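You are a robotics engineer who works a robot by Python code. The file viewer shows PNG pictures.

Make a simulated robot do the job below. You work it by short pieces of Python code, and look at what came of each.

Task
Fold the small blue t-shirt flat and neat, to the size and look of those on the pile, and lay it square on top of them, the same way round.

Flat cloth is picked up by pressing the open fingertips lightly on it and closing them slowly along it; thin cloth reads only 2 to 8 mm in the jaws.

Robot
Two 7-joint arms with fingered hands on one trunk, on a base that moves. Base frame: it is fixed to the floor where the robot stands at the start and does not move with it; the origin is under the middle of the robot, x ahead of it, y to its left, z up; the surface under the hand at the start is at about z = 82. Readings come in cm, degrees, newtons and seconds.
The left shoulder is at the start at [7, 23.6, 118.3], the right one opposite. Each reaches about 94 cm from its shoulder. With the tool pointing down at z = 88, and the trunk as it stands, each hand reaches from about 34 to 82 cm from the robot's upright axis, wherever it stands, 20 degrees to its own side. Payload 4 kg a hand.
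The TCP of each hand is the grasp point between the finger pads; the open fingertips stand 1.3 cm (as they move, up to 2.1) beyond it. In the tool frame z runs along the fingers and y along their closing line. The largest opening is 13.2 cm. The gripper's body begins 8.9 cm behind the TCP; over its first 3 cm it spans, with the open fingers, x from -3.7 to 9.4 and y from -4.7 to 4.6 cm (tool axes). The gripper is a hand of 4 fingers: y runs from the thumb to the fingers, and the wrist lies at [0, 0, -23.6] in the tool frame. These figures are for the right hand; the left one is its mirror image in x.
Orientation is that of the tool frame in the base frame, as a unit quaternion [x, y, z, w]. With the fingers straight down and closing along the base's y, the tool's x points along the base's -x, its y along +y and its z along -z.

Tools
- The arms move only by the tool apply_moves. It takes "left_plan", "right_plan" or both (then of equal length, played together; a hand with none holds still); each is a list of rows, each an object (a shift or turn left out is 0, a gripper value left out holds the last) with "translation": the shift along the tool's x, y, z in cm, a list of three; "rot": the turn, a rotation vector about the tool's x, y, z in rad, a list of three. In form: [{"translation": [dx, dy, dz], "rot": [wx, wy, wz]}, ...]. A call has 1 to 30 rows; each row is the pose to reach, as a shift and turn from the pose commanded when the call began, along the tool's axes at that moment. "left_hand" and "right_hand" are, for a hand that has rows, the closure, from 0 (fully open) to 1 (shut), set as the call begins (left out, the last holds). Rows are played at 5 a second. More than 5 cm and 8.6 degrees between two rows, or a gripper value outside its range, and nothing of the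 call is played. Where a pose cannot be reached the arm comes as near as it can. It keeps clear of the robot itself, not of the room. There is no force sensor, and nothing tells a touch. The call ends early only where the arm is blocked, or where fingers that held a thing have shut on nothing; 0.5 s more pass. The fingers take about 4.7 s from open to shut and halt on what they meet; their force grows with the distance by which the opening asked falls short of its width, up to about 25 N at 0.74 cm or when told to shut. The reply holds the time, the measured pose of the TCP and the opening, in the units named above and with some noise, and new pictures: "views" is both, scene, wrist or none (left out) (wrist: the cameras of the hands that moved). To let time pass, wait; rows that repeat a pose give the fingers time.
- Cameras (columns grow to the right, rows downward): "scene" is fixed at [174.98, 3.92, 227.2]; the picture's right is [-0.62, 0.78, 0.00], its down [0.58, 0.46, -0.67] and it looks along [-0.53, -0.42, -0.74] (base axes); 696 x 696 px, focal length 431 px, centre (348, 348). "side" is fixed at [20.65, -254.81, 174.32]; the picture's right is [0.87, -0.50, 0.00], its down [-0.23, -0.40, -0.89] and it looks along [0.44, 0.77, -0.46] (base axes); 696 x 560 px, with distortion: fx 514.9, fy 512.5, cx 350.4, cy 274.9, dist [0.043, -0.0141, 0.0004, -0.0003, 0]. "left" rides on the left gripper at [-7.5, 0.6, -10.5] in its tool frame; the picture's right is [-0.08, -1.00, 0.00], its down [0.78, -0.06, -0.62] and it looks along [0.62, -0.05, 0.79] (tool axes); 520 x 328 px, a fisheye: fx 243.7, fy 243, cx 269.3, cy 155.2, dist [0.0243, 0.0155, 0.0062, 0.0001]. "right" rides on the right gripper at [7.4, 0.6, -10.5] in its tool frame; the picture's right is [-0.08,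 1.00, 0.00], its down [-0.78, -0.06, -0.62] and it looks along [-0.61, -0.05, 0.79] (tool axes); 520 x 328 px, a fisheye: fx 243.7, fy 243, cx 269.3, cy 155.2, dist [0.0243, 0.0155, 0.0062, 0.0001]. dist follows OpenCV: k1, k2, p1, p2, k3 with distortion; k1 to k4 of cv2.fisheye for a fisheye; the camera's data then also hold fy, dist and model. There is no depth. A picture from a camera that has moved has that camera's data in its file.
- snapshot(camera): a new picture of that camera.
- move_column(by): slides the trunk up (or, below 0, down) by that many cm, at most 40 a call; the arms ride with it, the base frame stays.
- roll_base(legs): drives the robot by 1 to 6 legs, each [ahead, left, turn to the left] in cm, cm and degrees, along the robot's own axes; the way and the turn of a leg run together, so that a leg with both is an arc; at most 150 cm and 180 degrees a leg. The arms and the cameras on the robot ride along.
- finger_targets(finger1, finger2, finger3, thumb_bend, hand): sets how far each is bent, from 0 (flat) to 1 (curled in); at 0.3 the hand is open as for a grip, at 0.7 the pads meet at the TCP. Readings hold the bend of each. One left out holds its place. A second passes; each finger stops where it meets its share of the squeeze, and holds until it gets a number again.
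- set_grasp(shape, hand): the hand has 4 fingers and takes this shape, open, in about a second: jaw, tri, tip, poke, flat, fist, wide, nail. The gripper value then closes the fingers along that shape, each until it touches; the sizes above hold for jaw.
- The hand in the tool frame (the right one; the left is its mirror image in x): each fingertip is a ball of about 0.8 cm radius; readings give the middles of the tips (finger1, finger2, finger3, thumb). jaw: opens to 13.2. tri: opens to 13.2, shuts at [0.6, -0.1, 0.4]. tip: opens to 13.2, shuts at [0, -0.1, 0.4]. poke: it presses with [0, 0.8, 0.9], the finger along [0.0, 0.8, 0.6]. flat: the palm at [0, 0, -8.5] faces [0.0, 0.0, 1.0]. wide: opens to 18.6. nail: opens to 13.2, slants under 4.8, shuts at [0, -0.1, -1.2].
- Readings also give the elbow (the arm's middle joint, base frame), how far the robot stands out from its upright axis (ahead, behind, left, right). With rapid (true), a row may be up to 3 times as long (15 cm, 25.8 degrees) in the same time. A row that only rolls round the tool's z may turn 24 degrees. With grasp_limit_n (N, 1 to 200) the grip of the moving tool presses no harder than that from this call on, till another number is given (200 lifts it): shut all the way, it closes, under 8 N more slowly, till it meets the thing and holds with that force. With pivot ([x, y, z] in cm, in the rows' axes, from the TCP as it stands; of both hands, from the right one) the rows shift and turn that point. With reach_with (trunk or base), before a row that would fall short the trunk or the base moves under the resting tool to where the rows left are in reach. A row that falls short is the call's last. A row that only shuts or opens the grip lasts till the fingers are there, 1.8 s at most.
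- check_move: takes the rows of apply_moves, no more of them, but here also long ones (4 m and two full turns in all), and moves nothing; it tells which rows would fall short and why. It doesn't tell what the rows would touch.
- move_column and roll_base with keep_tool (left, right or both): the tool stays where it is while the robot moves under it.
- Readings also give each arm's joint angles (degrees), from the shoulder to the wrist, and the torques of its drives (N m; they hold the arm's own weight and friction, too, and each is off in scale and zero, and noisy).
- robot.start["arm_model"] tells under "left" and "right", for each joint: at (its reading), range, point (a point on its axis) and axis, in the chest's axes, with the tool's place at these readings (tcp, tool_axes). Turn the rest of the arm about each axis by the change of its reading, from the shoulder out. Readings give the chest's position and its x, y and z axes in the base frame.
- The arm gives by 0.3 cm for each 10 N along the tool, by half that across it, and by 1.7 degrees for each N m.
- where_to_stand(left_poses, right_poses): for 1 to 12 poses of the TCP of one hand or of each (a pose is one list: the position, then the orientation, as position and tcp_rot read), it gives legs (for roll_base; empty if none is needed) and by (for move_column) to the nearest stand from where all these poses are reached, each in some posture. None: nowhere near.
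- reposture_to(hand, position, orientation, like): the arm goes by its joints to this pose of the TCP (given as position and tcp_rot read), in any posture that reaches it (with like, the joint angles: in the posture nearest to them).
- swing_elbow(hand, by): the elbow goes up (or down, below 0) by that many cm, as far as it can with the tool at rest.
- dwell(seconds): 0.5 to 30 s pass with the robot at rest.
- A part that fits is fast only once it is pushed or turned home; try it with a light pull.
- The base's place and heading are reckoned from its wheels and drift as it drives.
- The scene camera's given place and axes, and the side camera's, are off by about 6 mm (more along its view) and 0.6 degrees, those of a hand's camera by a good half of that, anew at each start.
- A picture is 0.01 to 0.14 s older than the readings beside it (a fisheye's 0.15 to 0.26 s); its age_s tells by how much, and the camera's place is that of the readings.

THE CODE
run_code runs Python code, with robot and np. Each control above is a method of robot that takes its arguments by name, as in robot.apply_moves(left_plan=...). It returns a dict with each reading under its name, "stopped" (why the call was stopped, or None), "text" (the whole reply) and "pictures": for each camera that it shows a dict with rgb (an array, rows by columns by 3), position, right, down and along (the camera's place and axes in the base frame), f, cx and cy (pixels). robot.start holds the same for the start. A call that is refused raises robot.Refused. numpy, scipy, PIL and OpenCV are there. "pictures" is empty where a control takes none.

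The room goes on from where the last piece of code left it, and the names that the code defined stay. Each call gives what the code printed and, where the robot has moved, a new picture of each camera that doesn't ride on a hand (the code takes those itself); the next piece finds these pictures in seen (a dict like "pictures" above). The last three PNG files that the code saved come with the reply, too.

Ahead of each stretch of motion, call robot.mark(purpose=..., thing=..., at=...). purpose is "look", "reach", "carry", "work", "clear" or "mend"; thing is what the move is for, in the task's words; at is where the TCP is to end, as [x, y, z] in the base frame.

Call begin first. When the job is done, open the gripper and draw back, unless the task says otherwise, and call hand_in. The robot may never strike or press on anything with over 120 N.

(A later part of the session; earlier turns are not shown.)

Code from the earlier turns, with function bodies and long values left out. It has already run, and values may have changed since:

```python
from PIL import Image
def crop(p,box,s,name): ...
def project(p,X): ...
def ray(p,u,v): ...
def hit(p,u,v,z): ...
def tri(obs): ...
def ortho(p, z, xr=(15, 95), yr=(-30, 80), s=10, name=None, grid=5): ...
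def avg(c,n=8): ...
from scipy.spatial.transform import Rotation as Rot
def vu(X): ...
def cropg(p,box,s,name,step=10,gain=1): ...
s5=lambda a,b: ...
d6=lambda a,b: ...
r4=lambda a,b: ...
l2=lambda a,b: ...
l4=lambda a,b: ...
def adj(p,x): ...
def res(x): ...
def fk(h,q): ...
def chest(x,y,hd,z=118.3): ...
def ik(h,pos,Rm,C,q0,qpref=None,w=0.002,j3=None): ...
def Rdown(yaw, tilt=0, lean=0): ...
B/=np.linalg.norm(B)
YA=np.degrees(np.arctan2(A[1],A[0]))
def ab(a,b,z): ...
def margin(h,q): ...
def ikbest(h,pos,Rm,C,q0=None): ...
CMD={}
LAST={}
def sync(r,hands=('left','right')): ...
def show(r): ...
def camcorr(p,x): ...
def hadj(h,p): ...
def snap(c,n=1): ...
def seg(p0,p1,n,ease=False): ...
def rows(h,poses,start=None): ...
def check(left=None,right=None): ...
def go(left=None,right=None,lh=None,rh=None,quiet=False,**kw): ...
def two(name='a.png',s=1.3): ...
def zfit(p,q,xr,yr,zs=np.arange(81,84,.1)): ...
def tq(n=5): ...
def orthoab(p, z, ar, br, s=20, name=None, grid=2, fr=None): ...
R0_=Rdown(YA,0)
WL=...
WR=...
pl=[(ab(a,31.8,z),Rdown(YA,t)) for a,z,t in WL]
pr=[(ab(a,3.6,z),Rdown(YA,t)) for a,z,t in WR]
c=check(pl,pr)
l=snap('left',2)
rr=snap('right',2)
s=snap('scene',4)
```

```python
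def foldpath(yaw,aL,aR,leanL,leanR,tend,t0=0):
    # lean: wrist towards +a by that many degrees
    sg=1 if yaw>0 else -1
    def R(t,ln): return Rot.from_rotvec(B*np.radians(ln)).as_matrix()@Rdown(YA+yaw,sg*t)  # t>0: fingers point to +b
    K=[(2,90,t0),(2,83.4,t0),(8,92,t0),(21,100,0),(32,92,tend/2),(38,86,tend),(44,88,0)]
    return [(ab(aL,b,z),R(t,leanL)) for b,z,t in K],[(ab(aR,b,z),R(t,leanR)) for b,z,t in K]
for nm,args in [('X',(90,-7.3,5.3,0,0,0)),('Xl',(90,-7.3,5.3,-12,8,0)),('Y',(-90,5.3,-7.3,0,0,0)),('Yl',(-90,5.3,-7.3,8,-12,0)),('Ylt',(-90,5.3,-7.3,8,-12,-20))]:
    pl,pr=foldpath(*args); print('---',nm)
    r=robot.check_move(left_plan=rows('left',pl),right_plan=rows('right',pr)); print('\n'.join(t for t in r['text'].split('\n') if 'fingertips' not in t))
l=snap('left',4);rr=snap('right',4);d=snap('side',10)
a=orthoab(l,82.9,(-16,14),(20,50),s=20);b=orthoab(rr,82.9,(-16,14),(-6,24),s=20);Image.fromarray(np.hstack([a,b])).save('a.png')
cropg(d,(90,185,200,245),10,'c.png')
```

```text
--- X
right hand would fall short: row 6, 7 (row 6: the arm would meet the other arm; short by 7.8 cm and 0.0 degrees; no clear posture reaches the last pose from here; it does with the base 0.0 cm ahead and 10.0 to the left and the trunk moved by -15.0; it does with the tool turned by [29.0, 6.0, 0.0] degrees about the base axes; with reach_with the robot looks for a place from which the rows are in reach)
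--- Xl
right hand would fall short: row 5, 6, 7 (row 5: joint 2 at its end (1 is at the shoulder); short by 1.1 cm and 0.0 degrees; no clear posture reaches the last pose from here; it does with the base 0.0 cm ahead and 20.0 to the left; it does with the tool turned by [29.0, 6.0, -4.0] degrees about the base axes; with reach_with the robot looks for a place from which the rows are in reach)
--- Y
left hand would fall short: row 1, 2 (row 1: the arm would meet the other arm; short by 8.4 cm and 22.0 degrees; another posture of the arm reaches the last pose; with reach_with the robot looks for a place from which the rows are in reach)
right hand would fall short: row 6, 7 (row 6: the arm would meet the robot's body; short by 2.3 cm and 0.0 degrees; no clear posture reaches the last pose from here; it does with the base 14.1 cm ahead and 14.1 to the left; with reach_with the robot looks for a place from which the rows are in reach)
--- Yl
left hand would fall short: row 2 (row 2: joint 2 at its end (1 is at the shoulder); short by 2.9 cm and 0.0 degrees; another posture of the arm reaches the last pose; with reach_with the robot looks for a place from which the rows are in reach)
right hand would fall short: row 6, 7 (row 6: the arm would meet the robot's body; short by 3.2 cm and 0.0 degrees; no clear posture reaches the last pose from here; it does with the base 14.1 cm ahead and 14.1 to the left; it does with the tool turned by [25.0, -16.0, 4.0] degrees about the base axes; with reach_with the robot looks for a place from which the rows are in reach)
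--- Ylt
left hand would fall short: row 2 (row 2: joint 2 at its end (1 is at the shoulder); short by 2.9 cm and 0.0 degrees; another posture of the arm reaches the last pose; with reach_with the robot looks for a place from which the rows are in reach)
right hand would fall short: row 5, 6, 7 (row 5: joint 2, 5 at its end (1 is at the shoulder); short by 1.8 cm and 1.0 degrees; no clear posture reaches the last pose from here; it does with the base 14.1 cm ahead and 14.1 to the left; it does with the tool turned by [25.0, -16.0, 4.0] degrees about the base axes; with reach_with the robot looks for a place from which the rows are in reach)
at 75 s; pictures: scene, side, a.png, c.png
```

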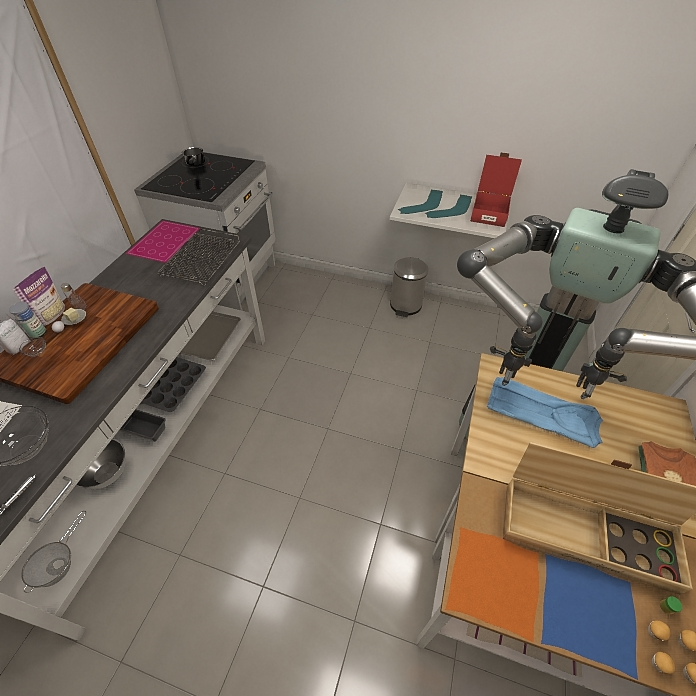

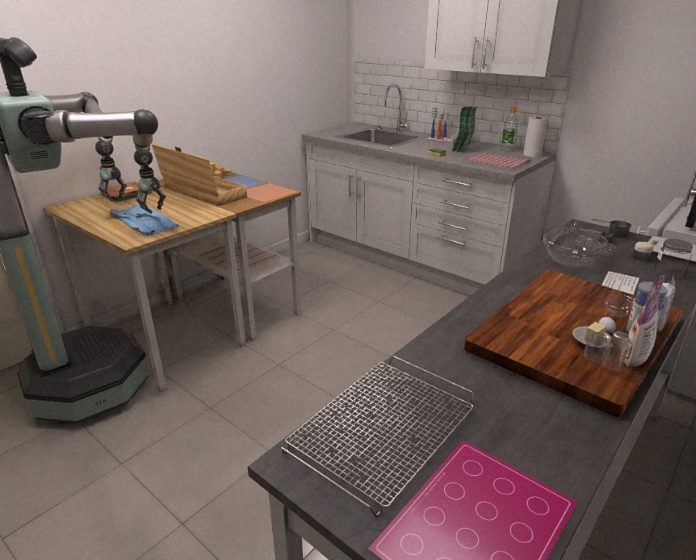

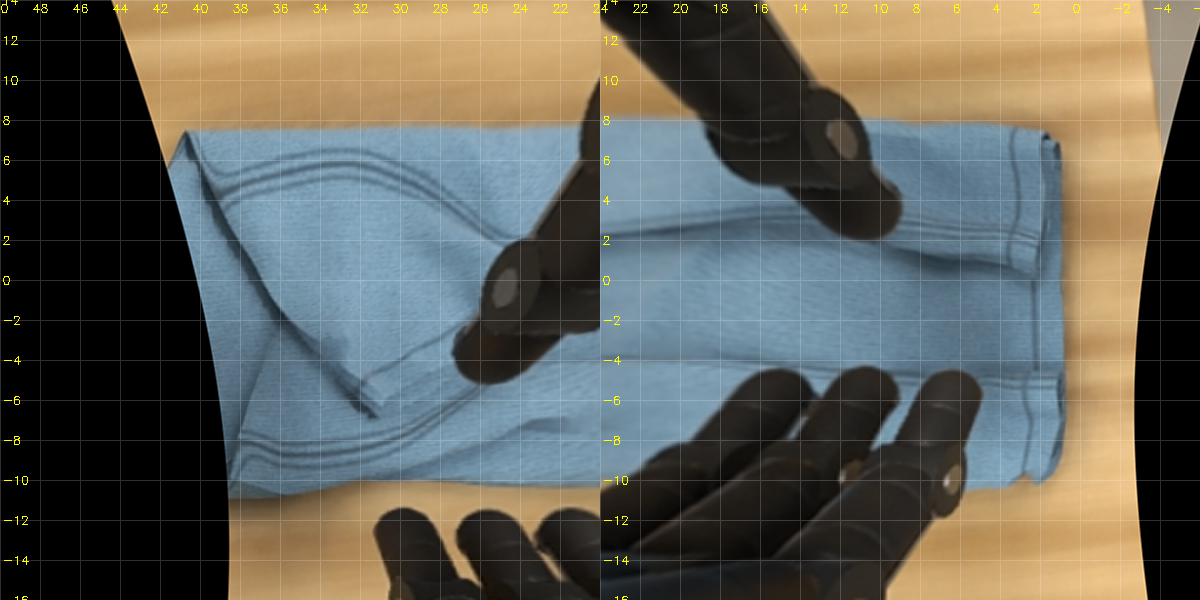

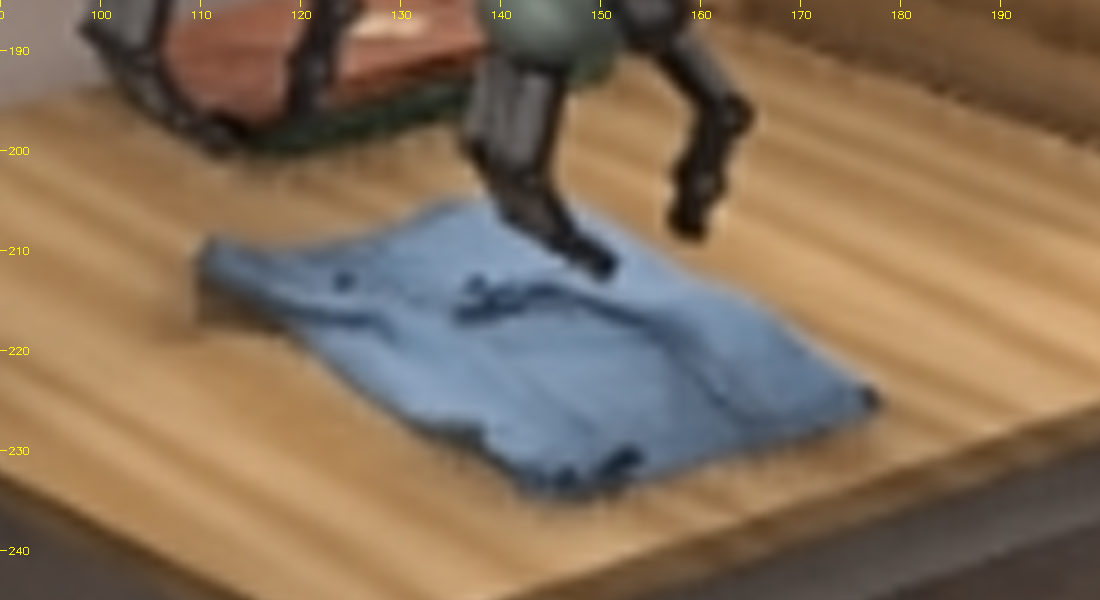

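```python
BX=np.array(LAST['robot x, y, heading'])
def virt(poses,st):
    # poses as they would lie to the present base if the robot stood at st=(x,y,heading,dz)
    Rv=Rot.from_euler('z',BX[2]-st[2],degrees=True).as_matrix()
    return [(Rv@(np.array(p)-[st[0],st[1],st[3]])+[BX[0],BX[1],0],Rv@R) for p,R in poses]
def vcheck(pl,pr,st):
    kw={}
    if pl: kw['left_plan']=rows('left',virt(pl,st))
    if pr: kw['right_plan']=rows('right',virt(pr,st))
    r=robot.check_move(**kw); return ' || '.join(t[:135] for t in r['text'].split('\n') if 'fingertips' not in t)
def RX(t,ln=0,yaw=90): return Rot.from_rotvec(B*np.radians(ln)).as_matrix()@Rdown(YA+yaw,t)
def foldX(t0,tend,lnL=0,lnR=0,aL=-7.3,aR=4.7):
    K=[(2.3,90,t0),(2.3,83.4,t0),(8,92,t0),(20,99,tend/3),(31,92,tend*.8),(37,86.5,tend),(42,87,tend+10)]
    return [(ab(aL,b,z),RX(t,lnL)) for b,z,t in K],[(ab(aR,b,z),RX(t,lnR)) for b,z,t in K]
for st in [(BX[0],BX[1],BX[2],0),(BX[0],BX[1],BX[2],-10),(BX[0],BX[1],17,0),(BX[0],BX[1],27,0),(BX[0],BX[1],17,-10)]:
    for tend in (0,15,25):
        print(st[2:],tend,vcheck(*foldX(0,tend),st))
```

```text
(np.float64(7.4), 0) 0 right hand would fall short: row 5, 6, 7 (row 5: the arm would meet the other arm; short by 1.6 cm and 0.0 degrees; no clear posture re
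(np.float64(7.4), 0) 15 right hand would fall short: row 6 (row 6: the arm would meet the other arm; short by 0.6 cm and 0.0 degrees; another posture of the ar
(np.float64(7.4), 0) 25 every row is in reach
(np.float64(7.4), -10) 0 right hand would fall short: row 6, 7 (row 6: joint 2, 5 at its end (1 is at the shoulder); short by 3.1 cm and 0.0 degrees; no clear p
(np.float64(7.4), -10) 15 left hand would fall short: row 6 (row 6: the arm would meet the other arm; short by 1.1 cm and 0.0 degrees; another posture of the arm
(np.float64(7.4), -10) 25 every row is in reach
(17, 0) 0 left hand would fall short: row 2 (row 2: the arm would meet the robot's body; short by 4.4 cm and 0.0 degrees; another posture of the  || right hand would fall short: row 6 (row 6: the arm would meet the other arm; short by 0.9 cm and 0.0 degrees; another posture of the ar
(17, 0) 15 left hand would fall short: row 2 (row 2: the arm would meet the robot's body; short by 4.4 cm and 0.0 degrees; another posture of the 
(17, 0) 25 left hand would fall short: row 2 (row 2: the arm would meet the robot's body; short by 4.4 cm and 0.0 degrees; another posture of the 
(27, 0) 0 left hand would fall short: row 1, 2, 3 (row 1: joint 2 at its end (1 is at the shoulder); short by 5.8 cm and 10.0 degrees; another po
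(27, 0) 15 left hand would fall short: row 1, 2, 3 (row 1: joint 2 at its end (1 is at the shoulder); short by 5.8 cm and 10.0 degrees; another po
(27, 0) 25 left hand would fall short: row 1, 2, 3 (row 1: joint 2 at its end (1 is at the shoulder); short by 5.8 cm and 10.0 degrees; another po
(17, -10) 0 every row is in reach
(17, -10) 15 every row is in reach
(17, -10) 25 every row is in reach
at 75 s; pictures: scene, side
```

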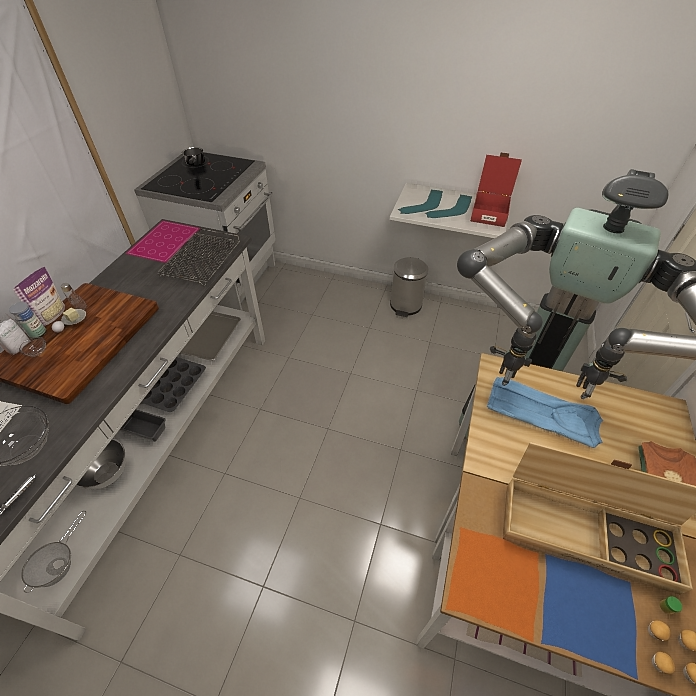

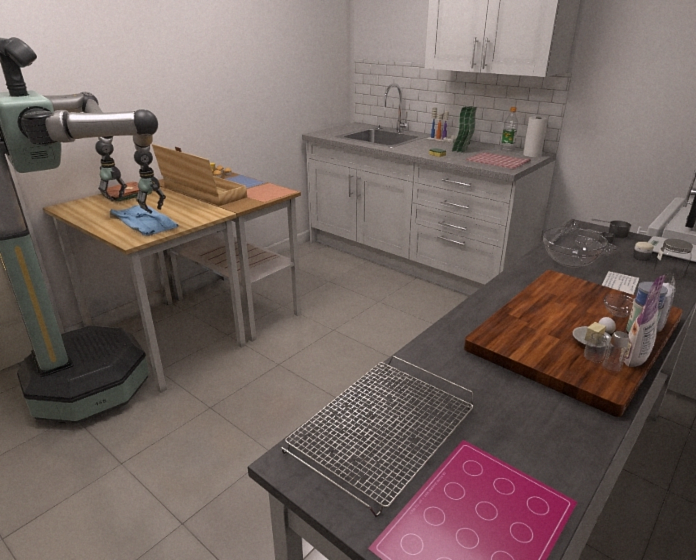

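```python
AL,AR=-7.6,4.9
def foldX(t0,tend,lnL=-5,lnR=5):
    K=[(4,90,t0),(4,83.4,t0),(8,92,t0),(19,96,tend/3),(29,92,tend*.8),(34.5,86,tend),(41,86.5,tend+15),(41,93,tend+15)]
    return [(ab(AL,b,z),RX(t,lnL)) for b,z,t in K],[(ab(AR,b,z),RX(t,lnR)) for b,z,t in K]
st0=(BX[0],BX[1],BX[2],0)
for tend in (-10,0,5,10,15,20): print(tend,vcheck(*foldX(0,tend),st0))
# finger joints in the tool frame, from the right hand's picture (discs of finger 1 at x=3.1, of the thumb at x=0.8)
def toolpt(h,p,u,v,x):
    pos=np.array(LAST[h+'_position']);R=Rot.from_quat(LAST[h+'_tcp_rot']).as_matrix()
    o=R.T@(p['position']-pos); d=R.T@ray(p,u,v); return o+d*(x-o[0])/d[0]
for nm,(u,v,x) in {'f dist':(820,232,3.1),'f mid':(946,326,3.1),'t dist':(450,358,.8),'t mid':(323,463,.8),'f dist rim':(862,238,3.1),'f mid rim':(1000,345,3.1)}.items(): print(nm,toolpt('right',rr,u/2.3,v/2.3,x))
```

```text
-10 right hand would fall short: row 5, 6, 7, 8 (row 5: joint 2, 5 at its end (1 is at the shoulder); short by 1.1 cm and 1.0 degrees; no c
0 right hand would fall short: row 6, 7, 8 (row 6: joint 2, 5 at its end (1 is at the shoulder); short by 4.0 cm and 0.0 degrees; the las
5 right hand would fall short: row 6, 7 (row 6: the arm would meet the robot's body; short by 1.2 cm and 0.0 degrees; another posture of 
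10 every row is in reach
15 every row is in reach
20 every row is in reach
f dist [ 3.1   3.53 -1.92]
f mid [ 3.1   4.51 -4.73]
t dist [ 0.8  -3.4  -1.82]
t mid [ 0.8  -5.15 -4.56]
f dist rim [ 3.1   4.2  -2.17]
f mid rim [ 3.1   5.13 -5.2 ]
at 75 s; pictures: scene, side
```

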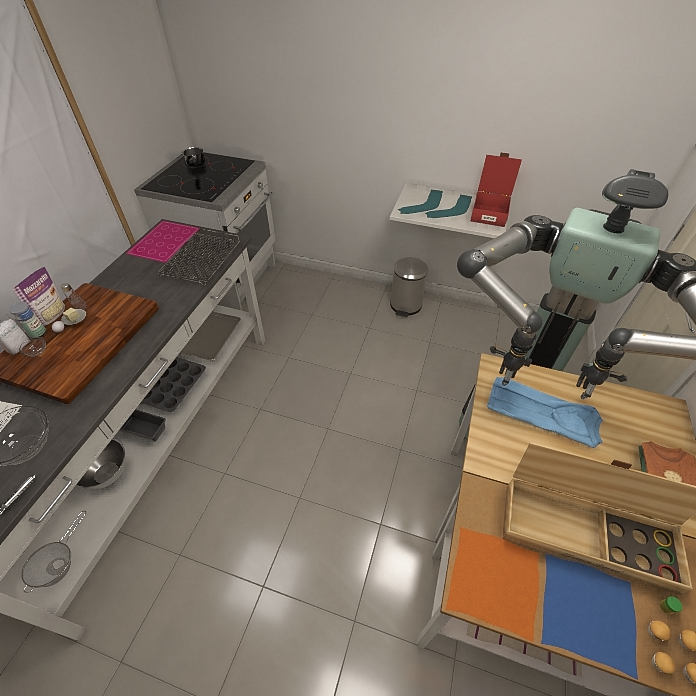

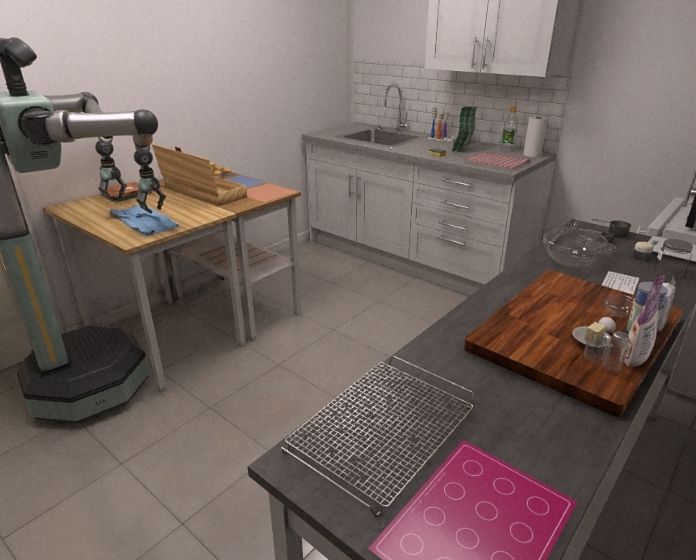

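```python
robot.mark(purpose='reach',thing='small blue t-shirt',at=[round(v,1) for v in ab(AL,4.1,83.5)])
RL=RX(0,-4.5);RR=RX(0,4.5)
n=16
pr=seg(CMD['right'],(ab(AR,4.1,89.5),RR),13,True)+[(ab(AR,4.1,z),RR) for z in (88.8,88.2,87.8)]
pl=seg(CMD['left'],(ab(AL,4.6,89.5),RL),14,True)+[(ab(AL,4.2,88.5),RL),(ab(AL,4.1,87.8),RL)]
c=check(pl,pr)
assert 'every row is in reach' in c['text']
r=go(pl,pr,0.665,0.665)
l=snap('left',3);rr=snap('right',3)
crop(l,(0,0,520,328),2.3,'a.png');crop(rr,(0,0,520,328),2.3,'b.png')
a=orthoab(l,82.7,(-16,14),(-6,24),s=20);b=orthoab(rr,82.7,(-16,14),(-6,24),s=20);Image.fromarray(np.hstack([a,b])).save('c.png')
```

```text
every row is in reach
left fingertips at the last pose, as now bent (base frame): [[45.3, -16.2, 87.2], [47.6, -15.8, 87.4], [49.8, -15.2, 87.5], [46.5, -10.8, 87.5]]
right fingertips at the last pose, as now bent (base frame): [[62.0, -12.6, 87.3], [59.7, -13.0, 87.5], [57.5, -13.6, 87.7], [58.7, -8.1, 87.7]]
left err [-0.13 -0.11  0.12] [-0.02 -0.   -0.07]
right err [-0.06 -0.04  0.17] [ 0.25  0.03 -0.08]
t 79.7 stopped None base [7.81, -6.15, 7.4] chest [8.26, -6.42, 135.18]
left [47.0, -13.41, 87.92] open 4.37 q [81.3, -11.5, -110.9, 88.9, -72.0, -12.8, 105.5] elbow vu [ 47.05  -3.56 128.99]
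   tips [[-2.31, 3.01, 0.51], [0.0, 3.01, 0.5], [2.28, 3.03, 0.61], [-0.01, -3.23, 0.43]] bend [0.56, 0.57, 0.56, 0.57] tq [16.06, -0.87, 9.19, 2.26, 0.12, -0.08, 0.16]
right [59.28, -10.66, 87.97] open 4.44 q [94.0, 16.7, -126.9, 90.2, -55.7, 7.8, -111.4] elbow vu [ 38.71 -47.64 135.72]
   tips [[2.28, 2.99, 0.54], [0.01, 3.04, 0.47], [-2.31, 3.03, 0.48], [-0.04, -3.22, 0.38]] bend [0.57, 0.57, 0.57, 0.56] tq [28.38, 1.03, 5.09, -1.25, -0.51, -0.02, 0.06]
at 80 s; pictures: scene, side, a.png, b.png, c.png
```

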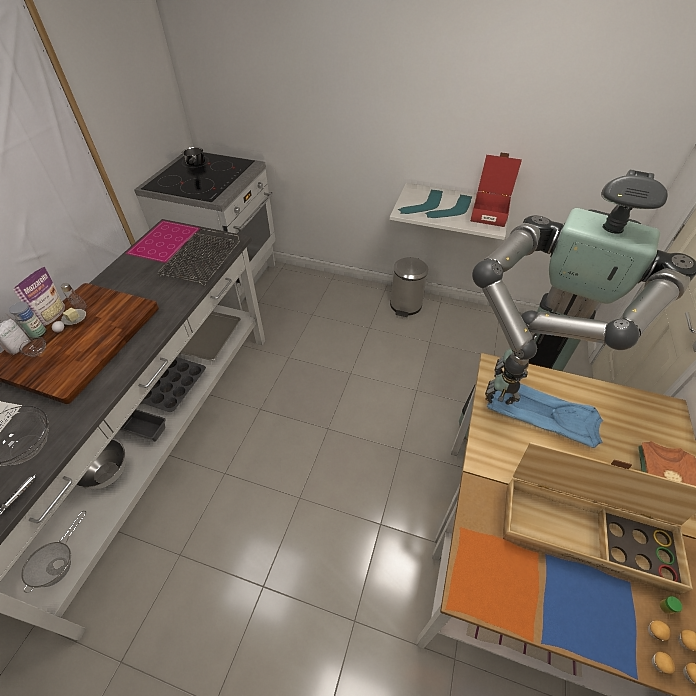

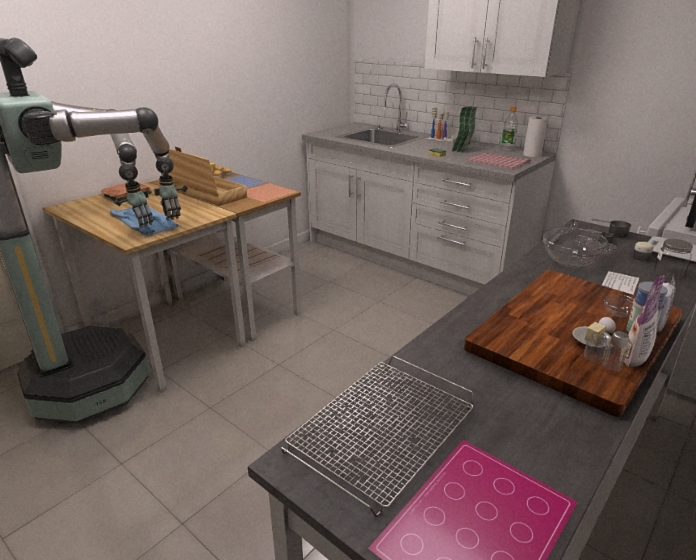

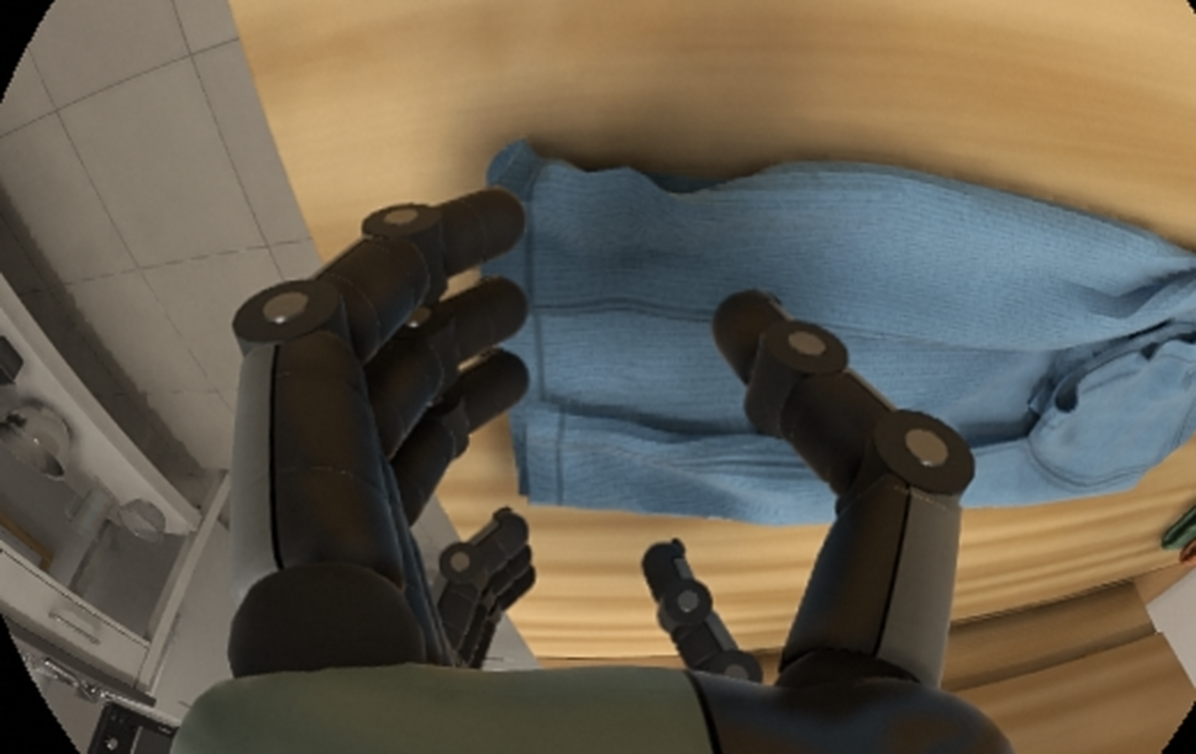

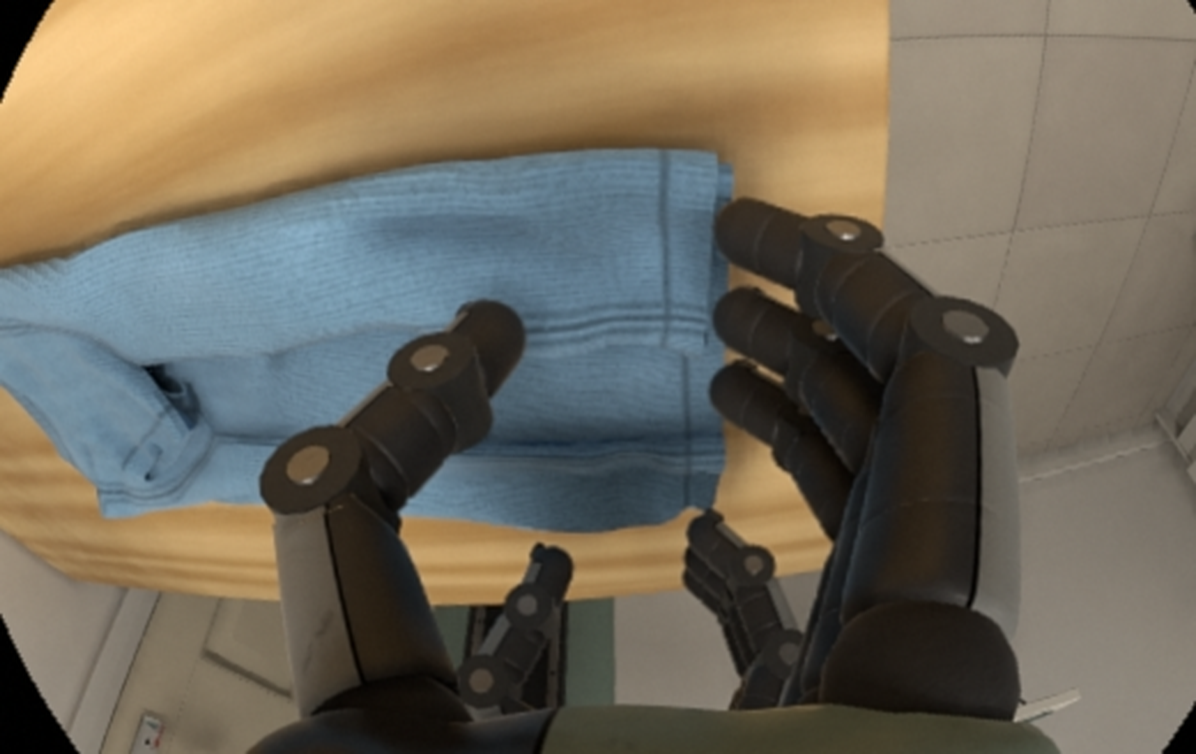

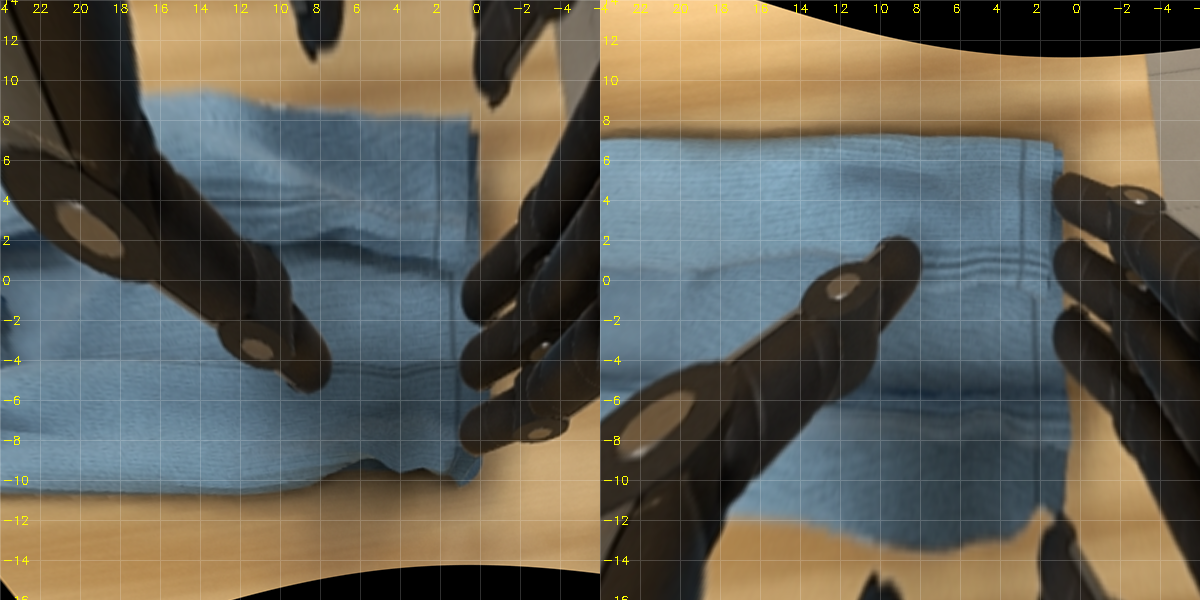

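```python
zs=[86.5,85.2,84.3,83.8,83.45]
r=go([(ab(AL+.1,b,z),RL) for b,z in zip([3.9,3.7,3.7,3.7,3.7],zs)],[(ab(AR-.1,b,z),RR) for b,z in zip([4.2,4.3,4.3,4.3,4.3],zs)],quiet=True)
zs=np.linspace(83.4,83.25,8)
r=go([(ab(AL+.1,3.7,z),RL) for z in zs],[(ab(AR-.1,4.3,z),RR) for z in zs],1.0,1.0,grasp_limit_n=7)
l=snap('left',2);rr=snap('right',2)
crop(l,(0,0,520,328),2.3,'a.png');crop(rr,(0,0,520,328),2.3,'b.png')
d=snap('side',6);cropg(d,(90,175,200,245),10,'c.png')
```

```text
left err [-0.14 -0.18  0.47] [-0.12 -0.24  0.04]
right err [-0.14 -0.02  0.4 ] [ 0.13  0.01 -0.2 ]
left err [-0.09 -0.24  0.63] [-0.11 -0.24 -0.07]
right err [-0.05 -0.06  0.64] [ 0.26 -0.09 -0.09]
t 85.5 stopped None base [7.81, -6.15, 7.4] chest [8.05, -6.46, 135.21]
left [47.22, -13.9, 83.88] open 0.23 q [76.9, -13.0, -114.3, 82.8, -68.1, -14.9, 101.4] elbow vu [ 46.    -4.17 126.4 ]
   tips [[-2.27, 0.37, 0.52], [-0.04, 0.88, 0.47], [2.33, 0.16, 0.52], [0.01, -1.34, 0.33]] bend [0.72, 0.7, 0.72, 0.67] tq [11.33, -0.91, 4.67, 2.33, -0.34, 0.57, 0.22]
right [59.15, -10.5, 83.89] open 0.0 q [89.2, 14.6, -128.5, 85.0, -53.0, 6.3, -113.3] elbow vu [ 39.1  -46.48 132.8 ]
   tips [[2.22, 0.13, 0.47], [-0.02, 0.89, 0.5], [-2.26, 0.11, 0.53], [-0.04, -1.54, 0.34]] bend [0.72, 0.7, 0.72, 0.67] tq [23.71, 1.16, 3.46, -1.02, -0.04, -0.07, 0.12]
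at 86 s; pictures: scene, side, a.png, b.png, c.png
```

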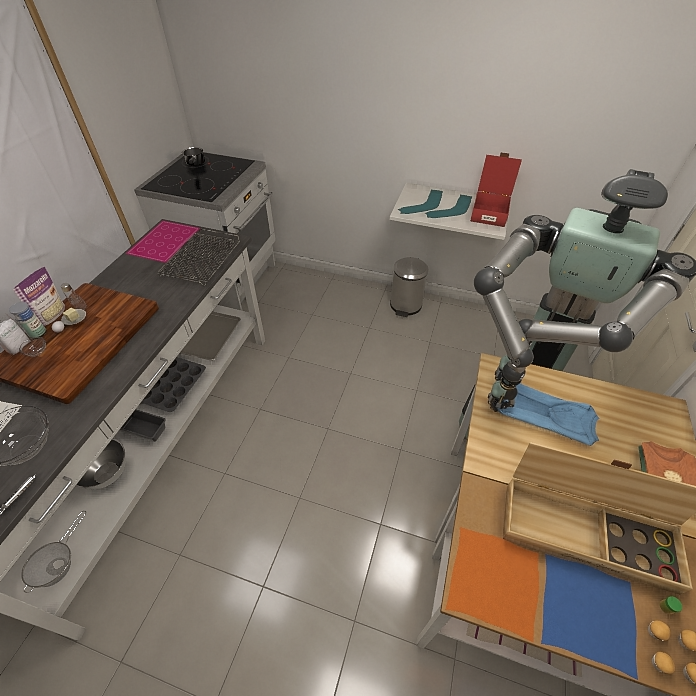

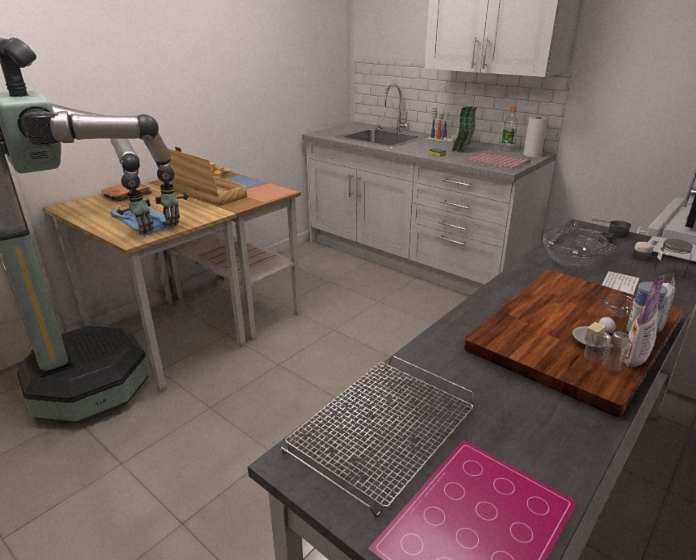

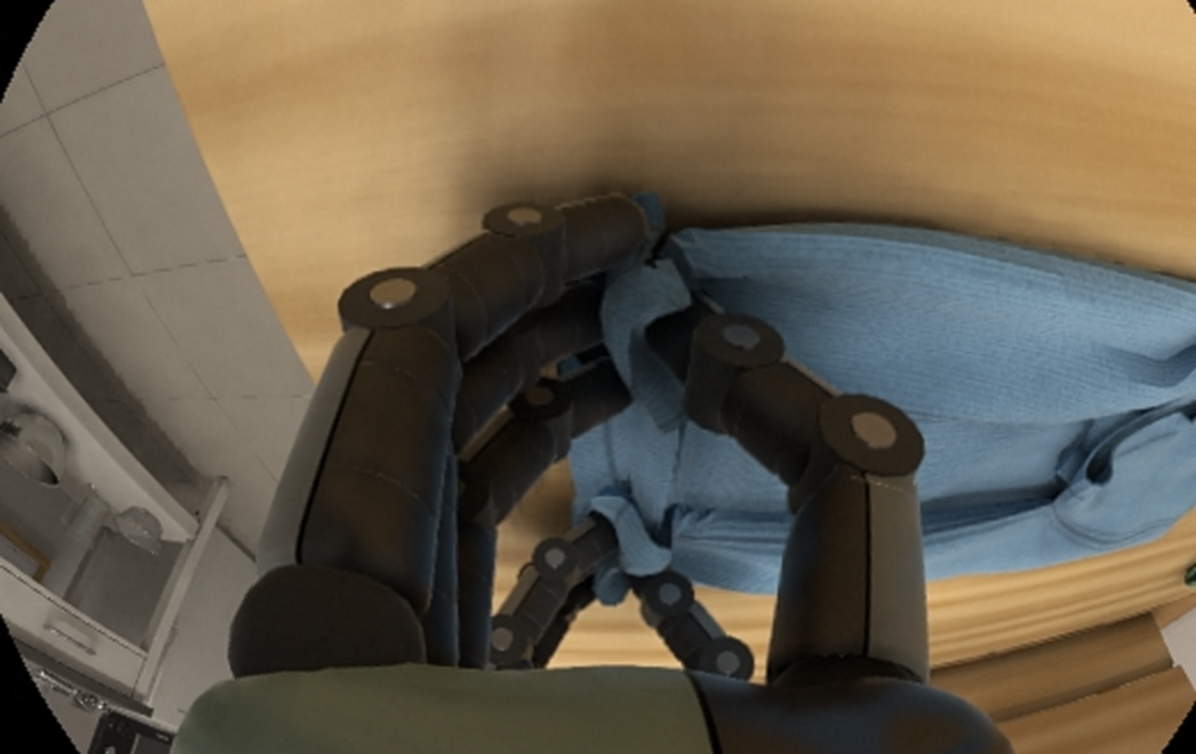

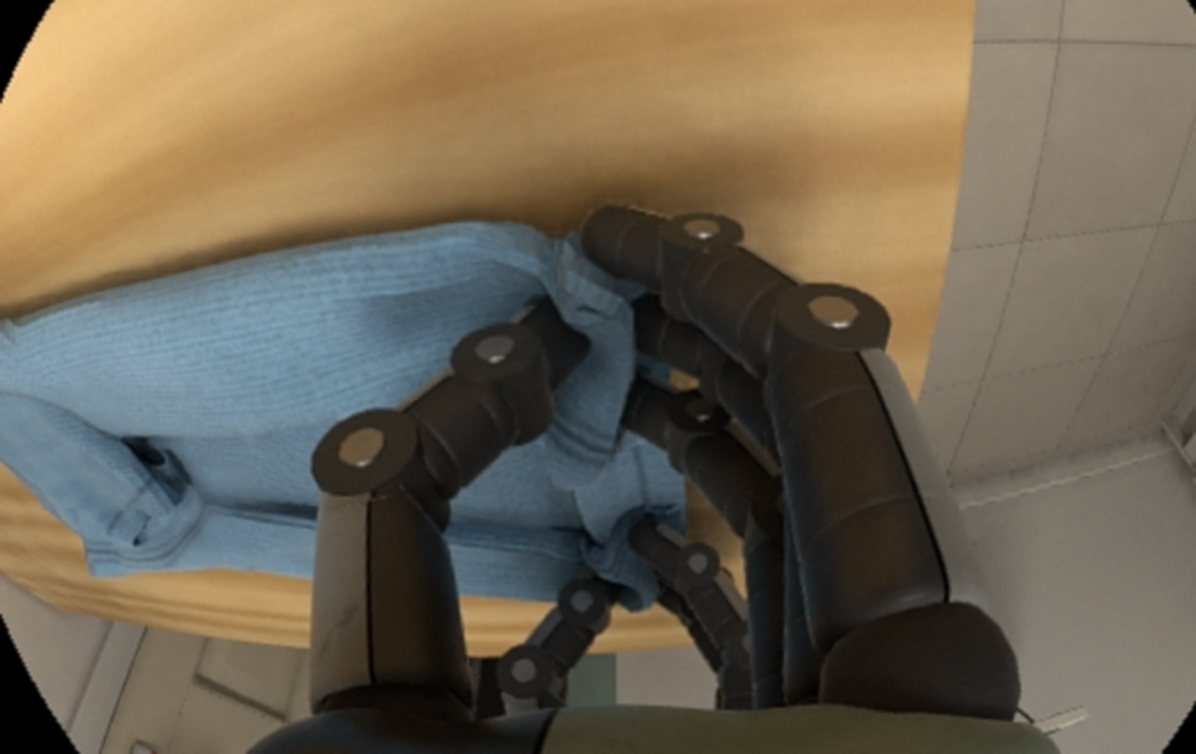

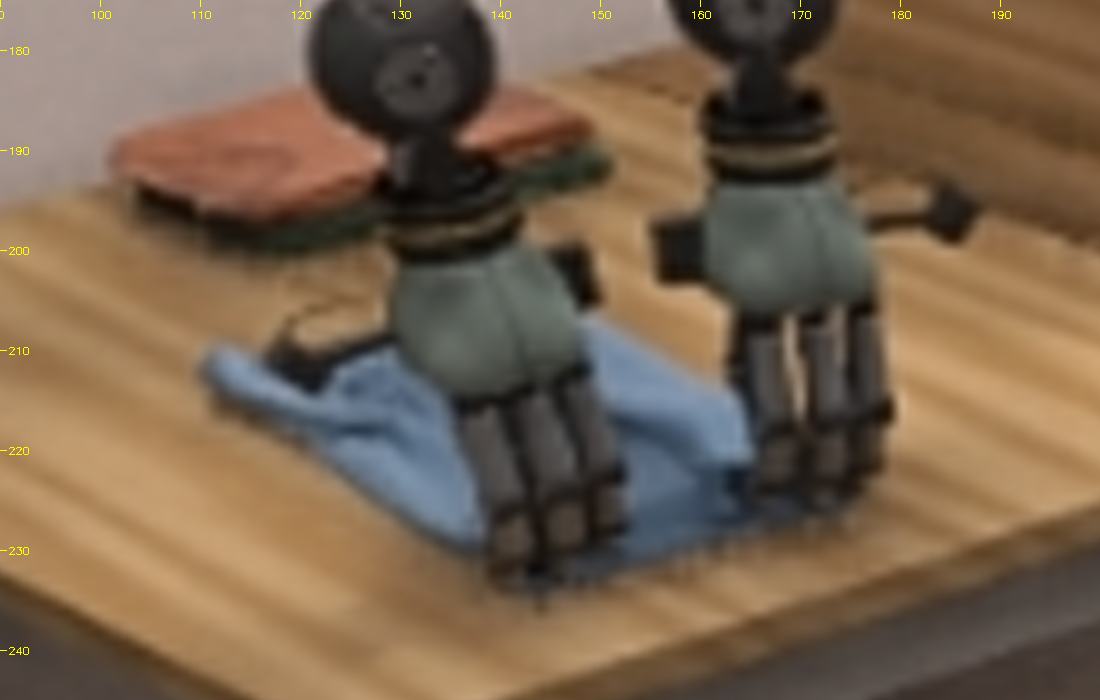

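```python
s=snap('scene',6)
orthoab(s,82.7,(-18,14),(-6,50),s=20,name='c.png');
```

```text
at 86 s; pictures: c.png
```

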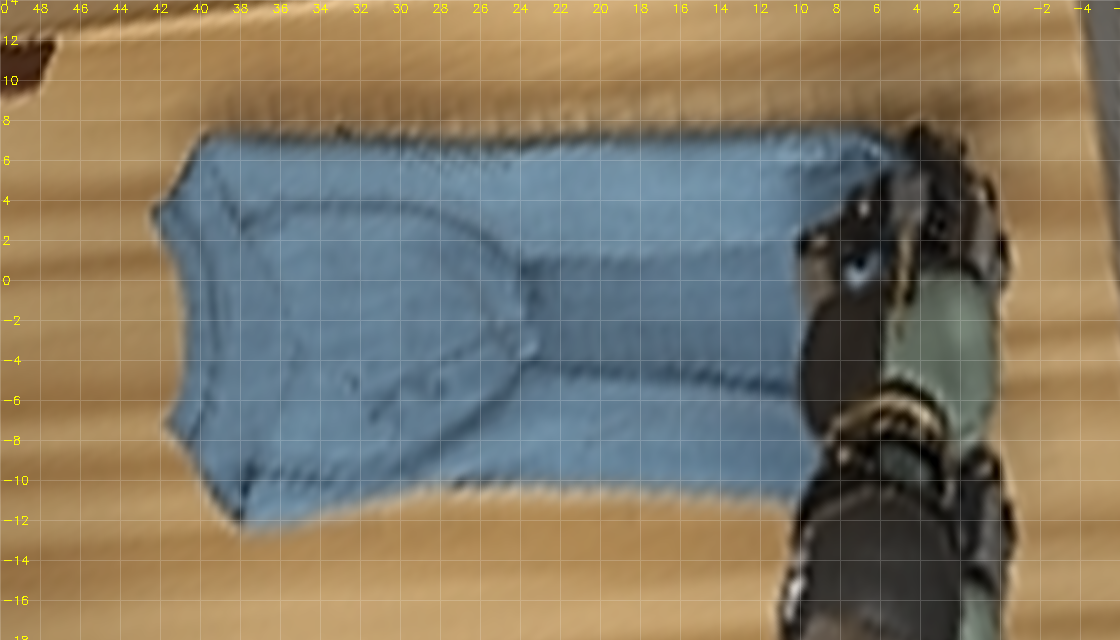

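```python
robot.mark(purpose='work',thing='small blue t-shirt',at=[round(v,1) for v in ab(AL-.3,34,86.3)])
W=[(4.1,84.3),(4.5,86),(5.4,88.2),(7.1,90.6),(9.7,93),(13,95),(16.8,96.2),(20.8,96.3),(24.6,95.2),(27.9,93.2),(30.6,90.8),(32.6,88.6),(33.8,87.1),(34.3,86.4)]
n=len(W)
pl=[(ab(AL+.1-.4*(i+1)/n,b-.3,z),RX(13*((i+1)/n),-4.5)) for i,(b,z) in enumerate(W)]
pr=[(ab(AR-.1-.3*(i+1)/n,b+.3,z),RX(13*((i+1)/n),4.5)) for i,(b,z) in enumerate(W)]
c=check(pl,pr)
assert 'every row is in reach' in c['text']
r=go(pl,pr)
l=snap('left',2);rr=snap('right',2);s=snap('scene',4)
crop(l,(0,0,520,328),2.3,'a.png');crop(rr,(0,0,520,328),2.3,'b.png')
d=snap('side',6);cropg(d,(90,175,200,245),10,'c.png')
```

```text
every row is in reach
left fingertips at the last pose, as now bent (base frame): [[38.2, 15.0, 85.8], [40.6, 15.1, 85.9], [42.6, 16.2, 86.2], [40.0, 17.2, 86.6]]
right fingertips at the last pose, as now bent (base frame): [[54.5, 19.6, 85.9], [52.4, 18.3, 85.9], [50.1, 18.6, 86.3], [52.0, 20.6, 86.6]]
left err [-0.12 -0.03  0.12] [-0.09  0.2  -0.25]
right err [-0.09 -0.03  0.24] [ 0.09 -0.2  -0.21]
t 90.0 stopped None base [7.81, -6.15, 7.4] chest [8.21, -6.17, 135.45]
left [40.31, 15.82, 86.52] open 0.16 q [90.2, 18.2, -130.7, 120.8, -68.0, -20.6, 106.1] elbow vu [ 51.74  14.31 133.58]
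   tips [[-2.39, 0.3, 0.44], [-0.04, 0.88, 0.47], [2.27, -0.03, 0.47], [0.01, -1.34, 0.33]] bend [0.72, 0.7, 0.73, 0.67] tq [14.63, 0.1, 6.24, 3.59, -0.24, 0.24, 0.22]
right [52.33, 19.06, 86.64] open 0.0 q [82.7, -16.5, -119.5, 59.7, -50.7, 14.2, -102.1] elbow vu [ 41.   -27.63 129.79]
   tips [[2.3, 0.02, 0.48], [0.0, 0.96, 0.57], [-2.4, -0.02, 0.49], [0.01, -1.44, 0.38]] bend [0.73, 0.69, 0.73, 0.68] tq [28.26, 0.14, 4.85, -2.61, 0.16, -0.14, 0.1]
at 90 s; pictures: scene, side, a.png, b.png, c.png
```

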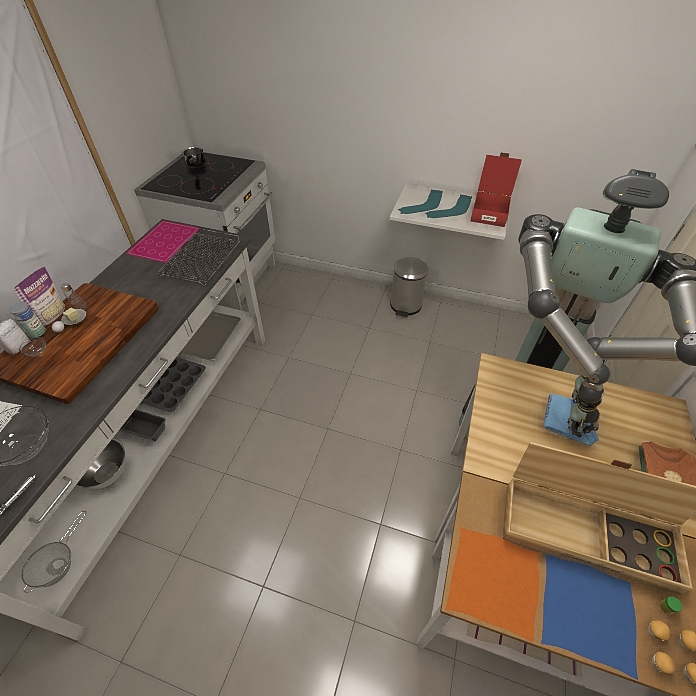

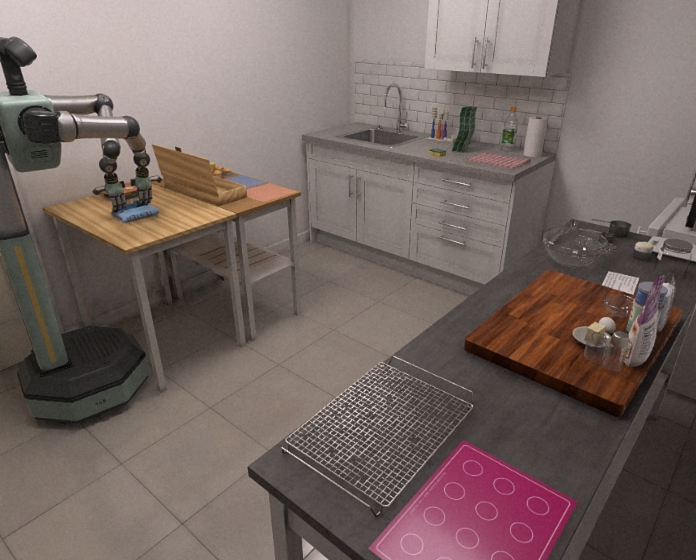

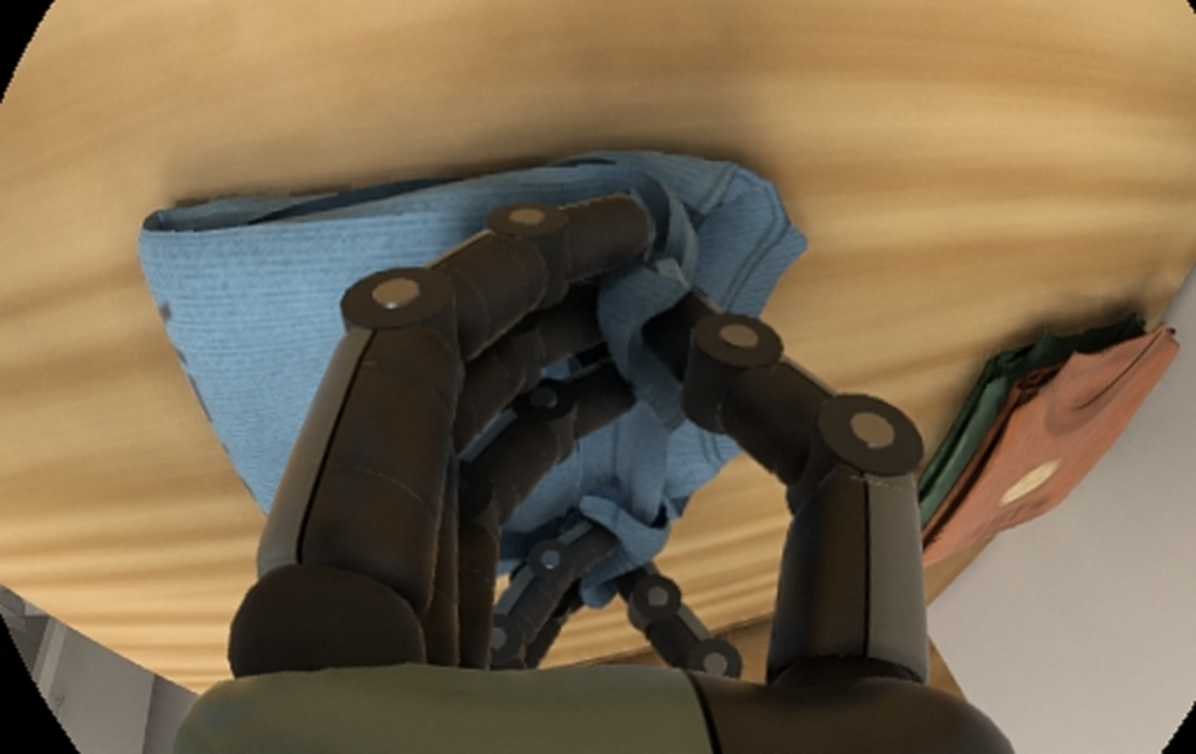

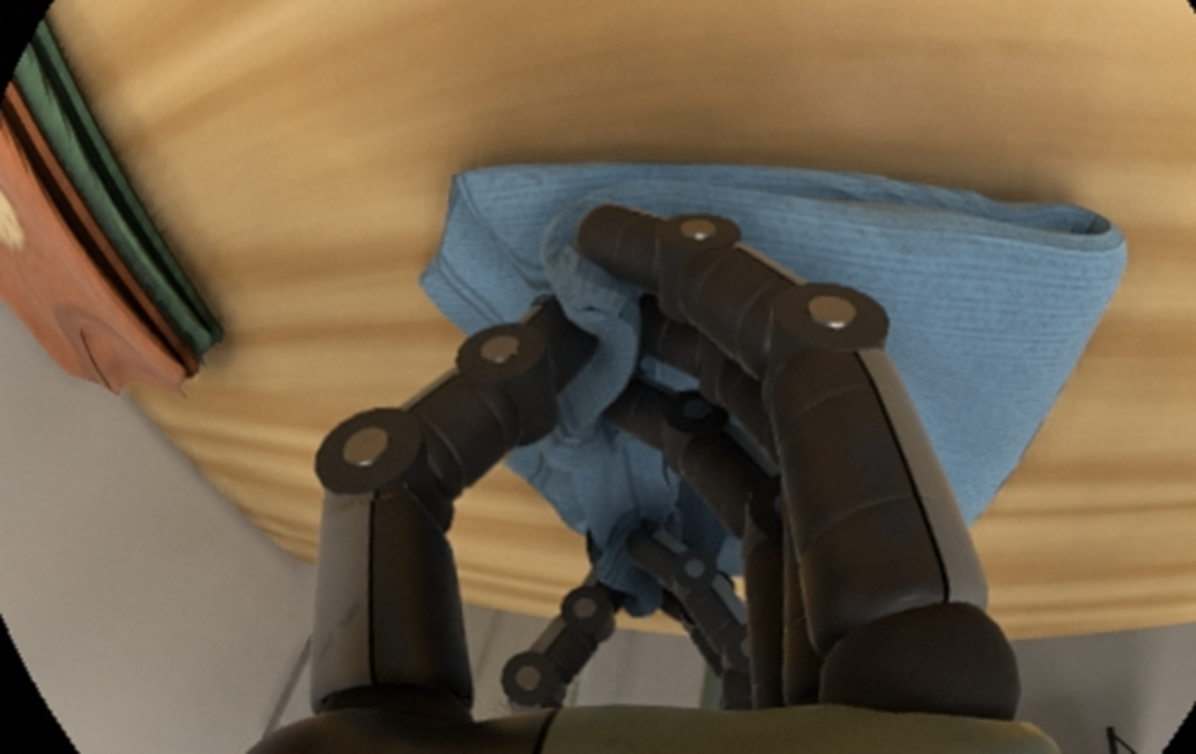

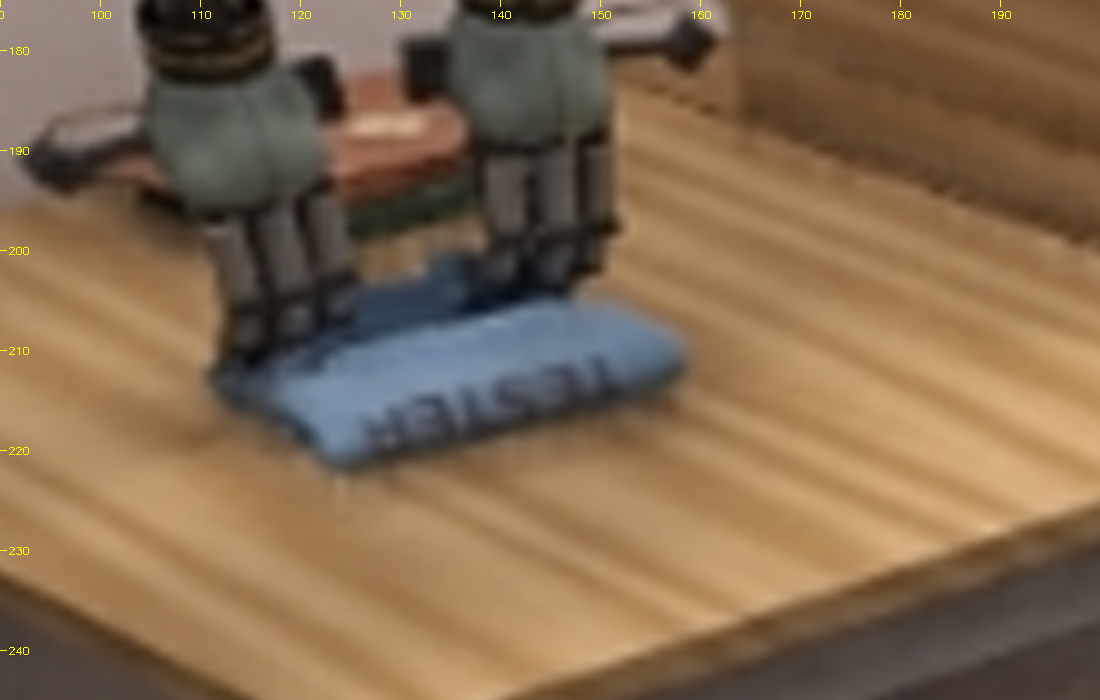

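```python
l=snap('left',3);rr=snap('right',3)
a=orthoab(l,83.5,(-16,12),(14,48),s=18);b=orthoab(rr,83.5,(-16,12),(14,48),s=18);Image.fromarray(np.hstack([a,b])).save('a.png')
orthoab(s,83.5,(-16,12),(14,48),s=24,name='b.png');
LH,RH=l,rr
```

```text
at 90 s; pictures: a.png, b.png
```

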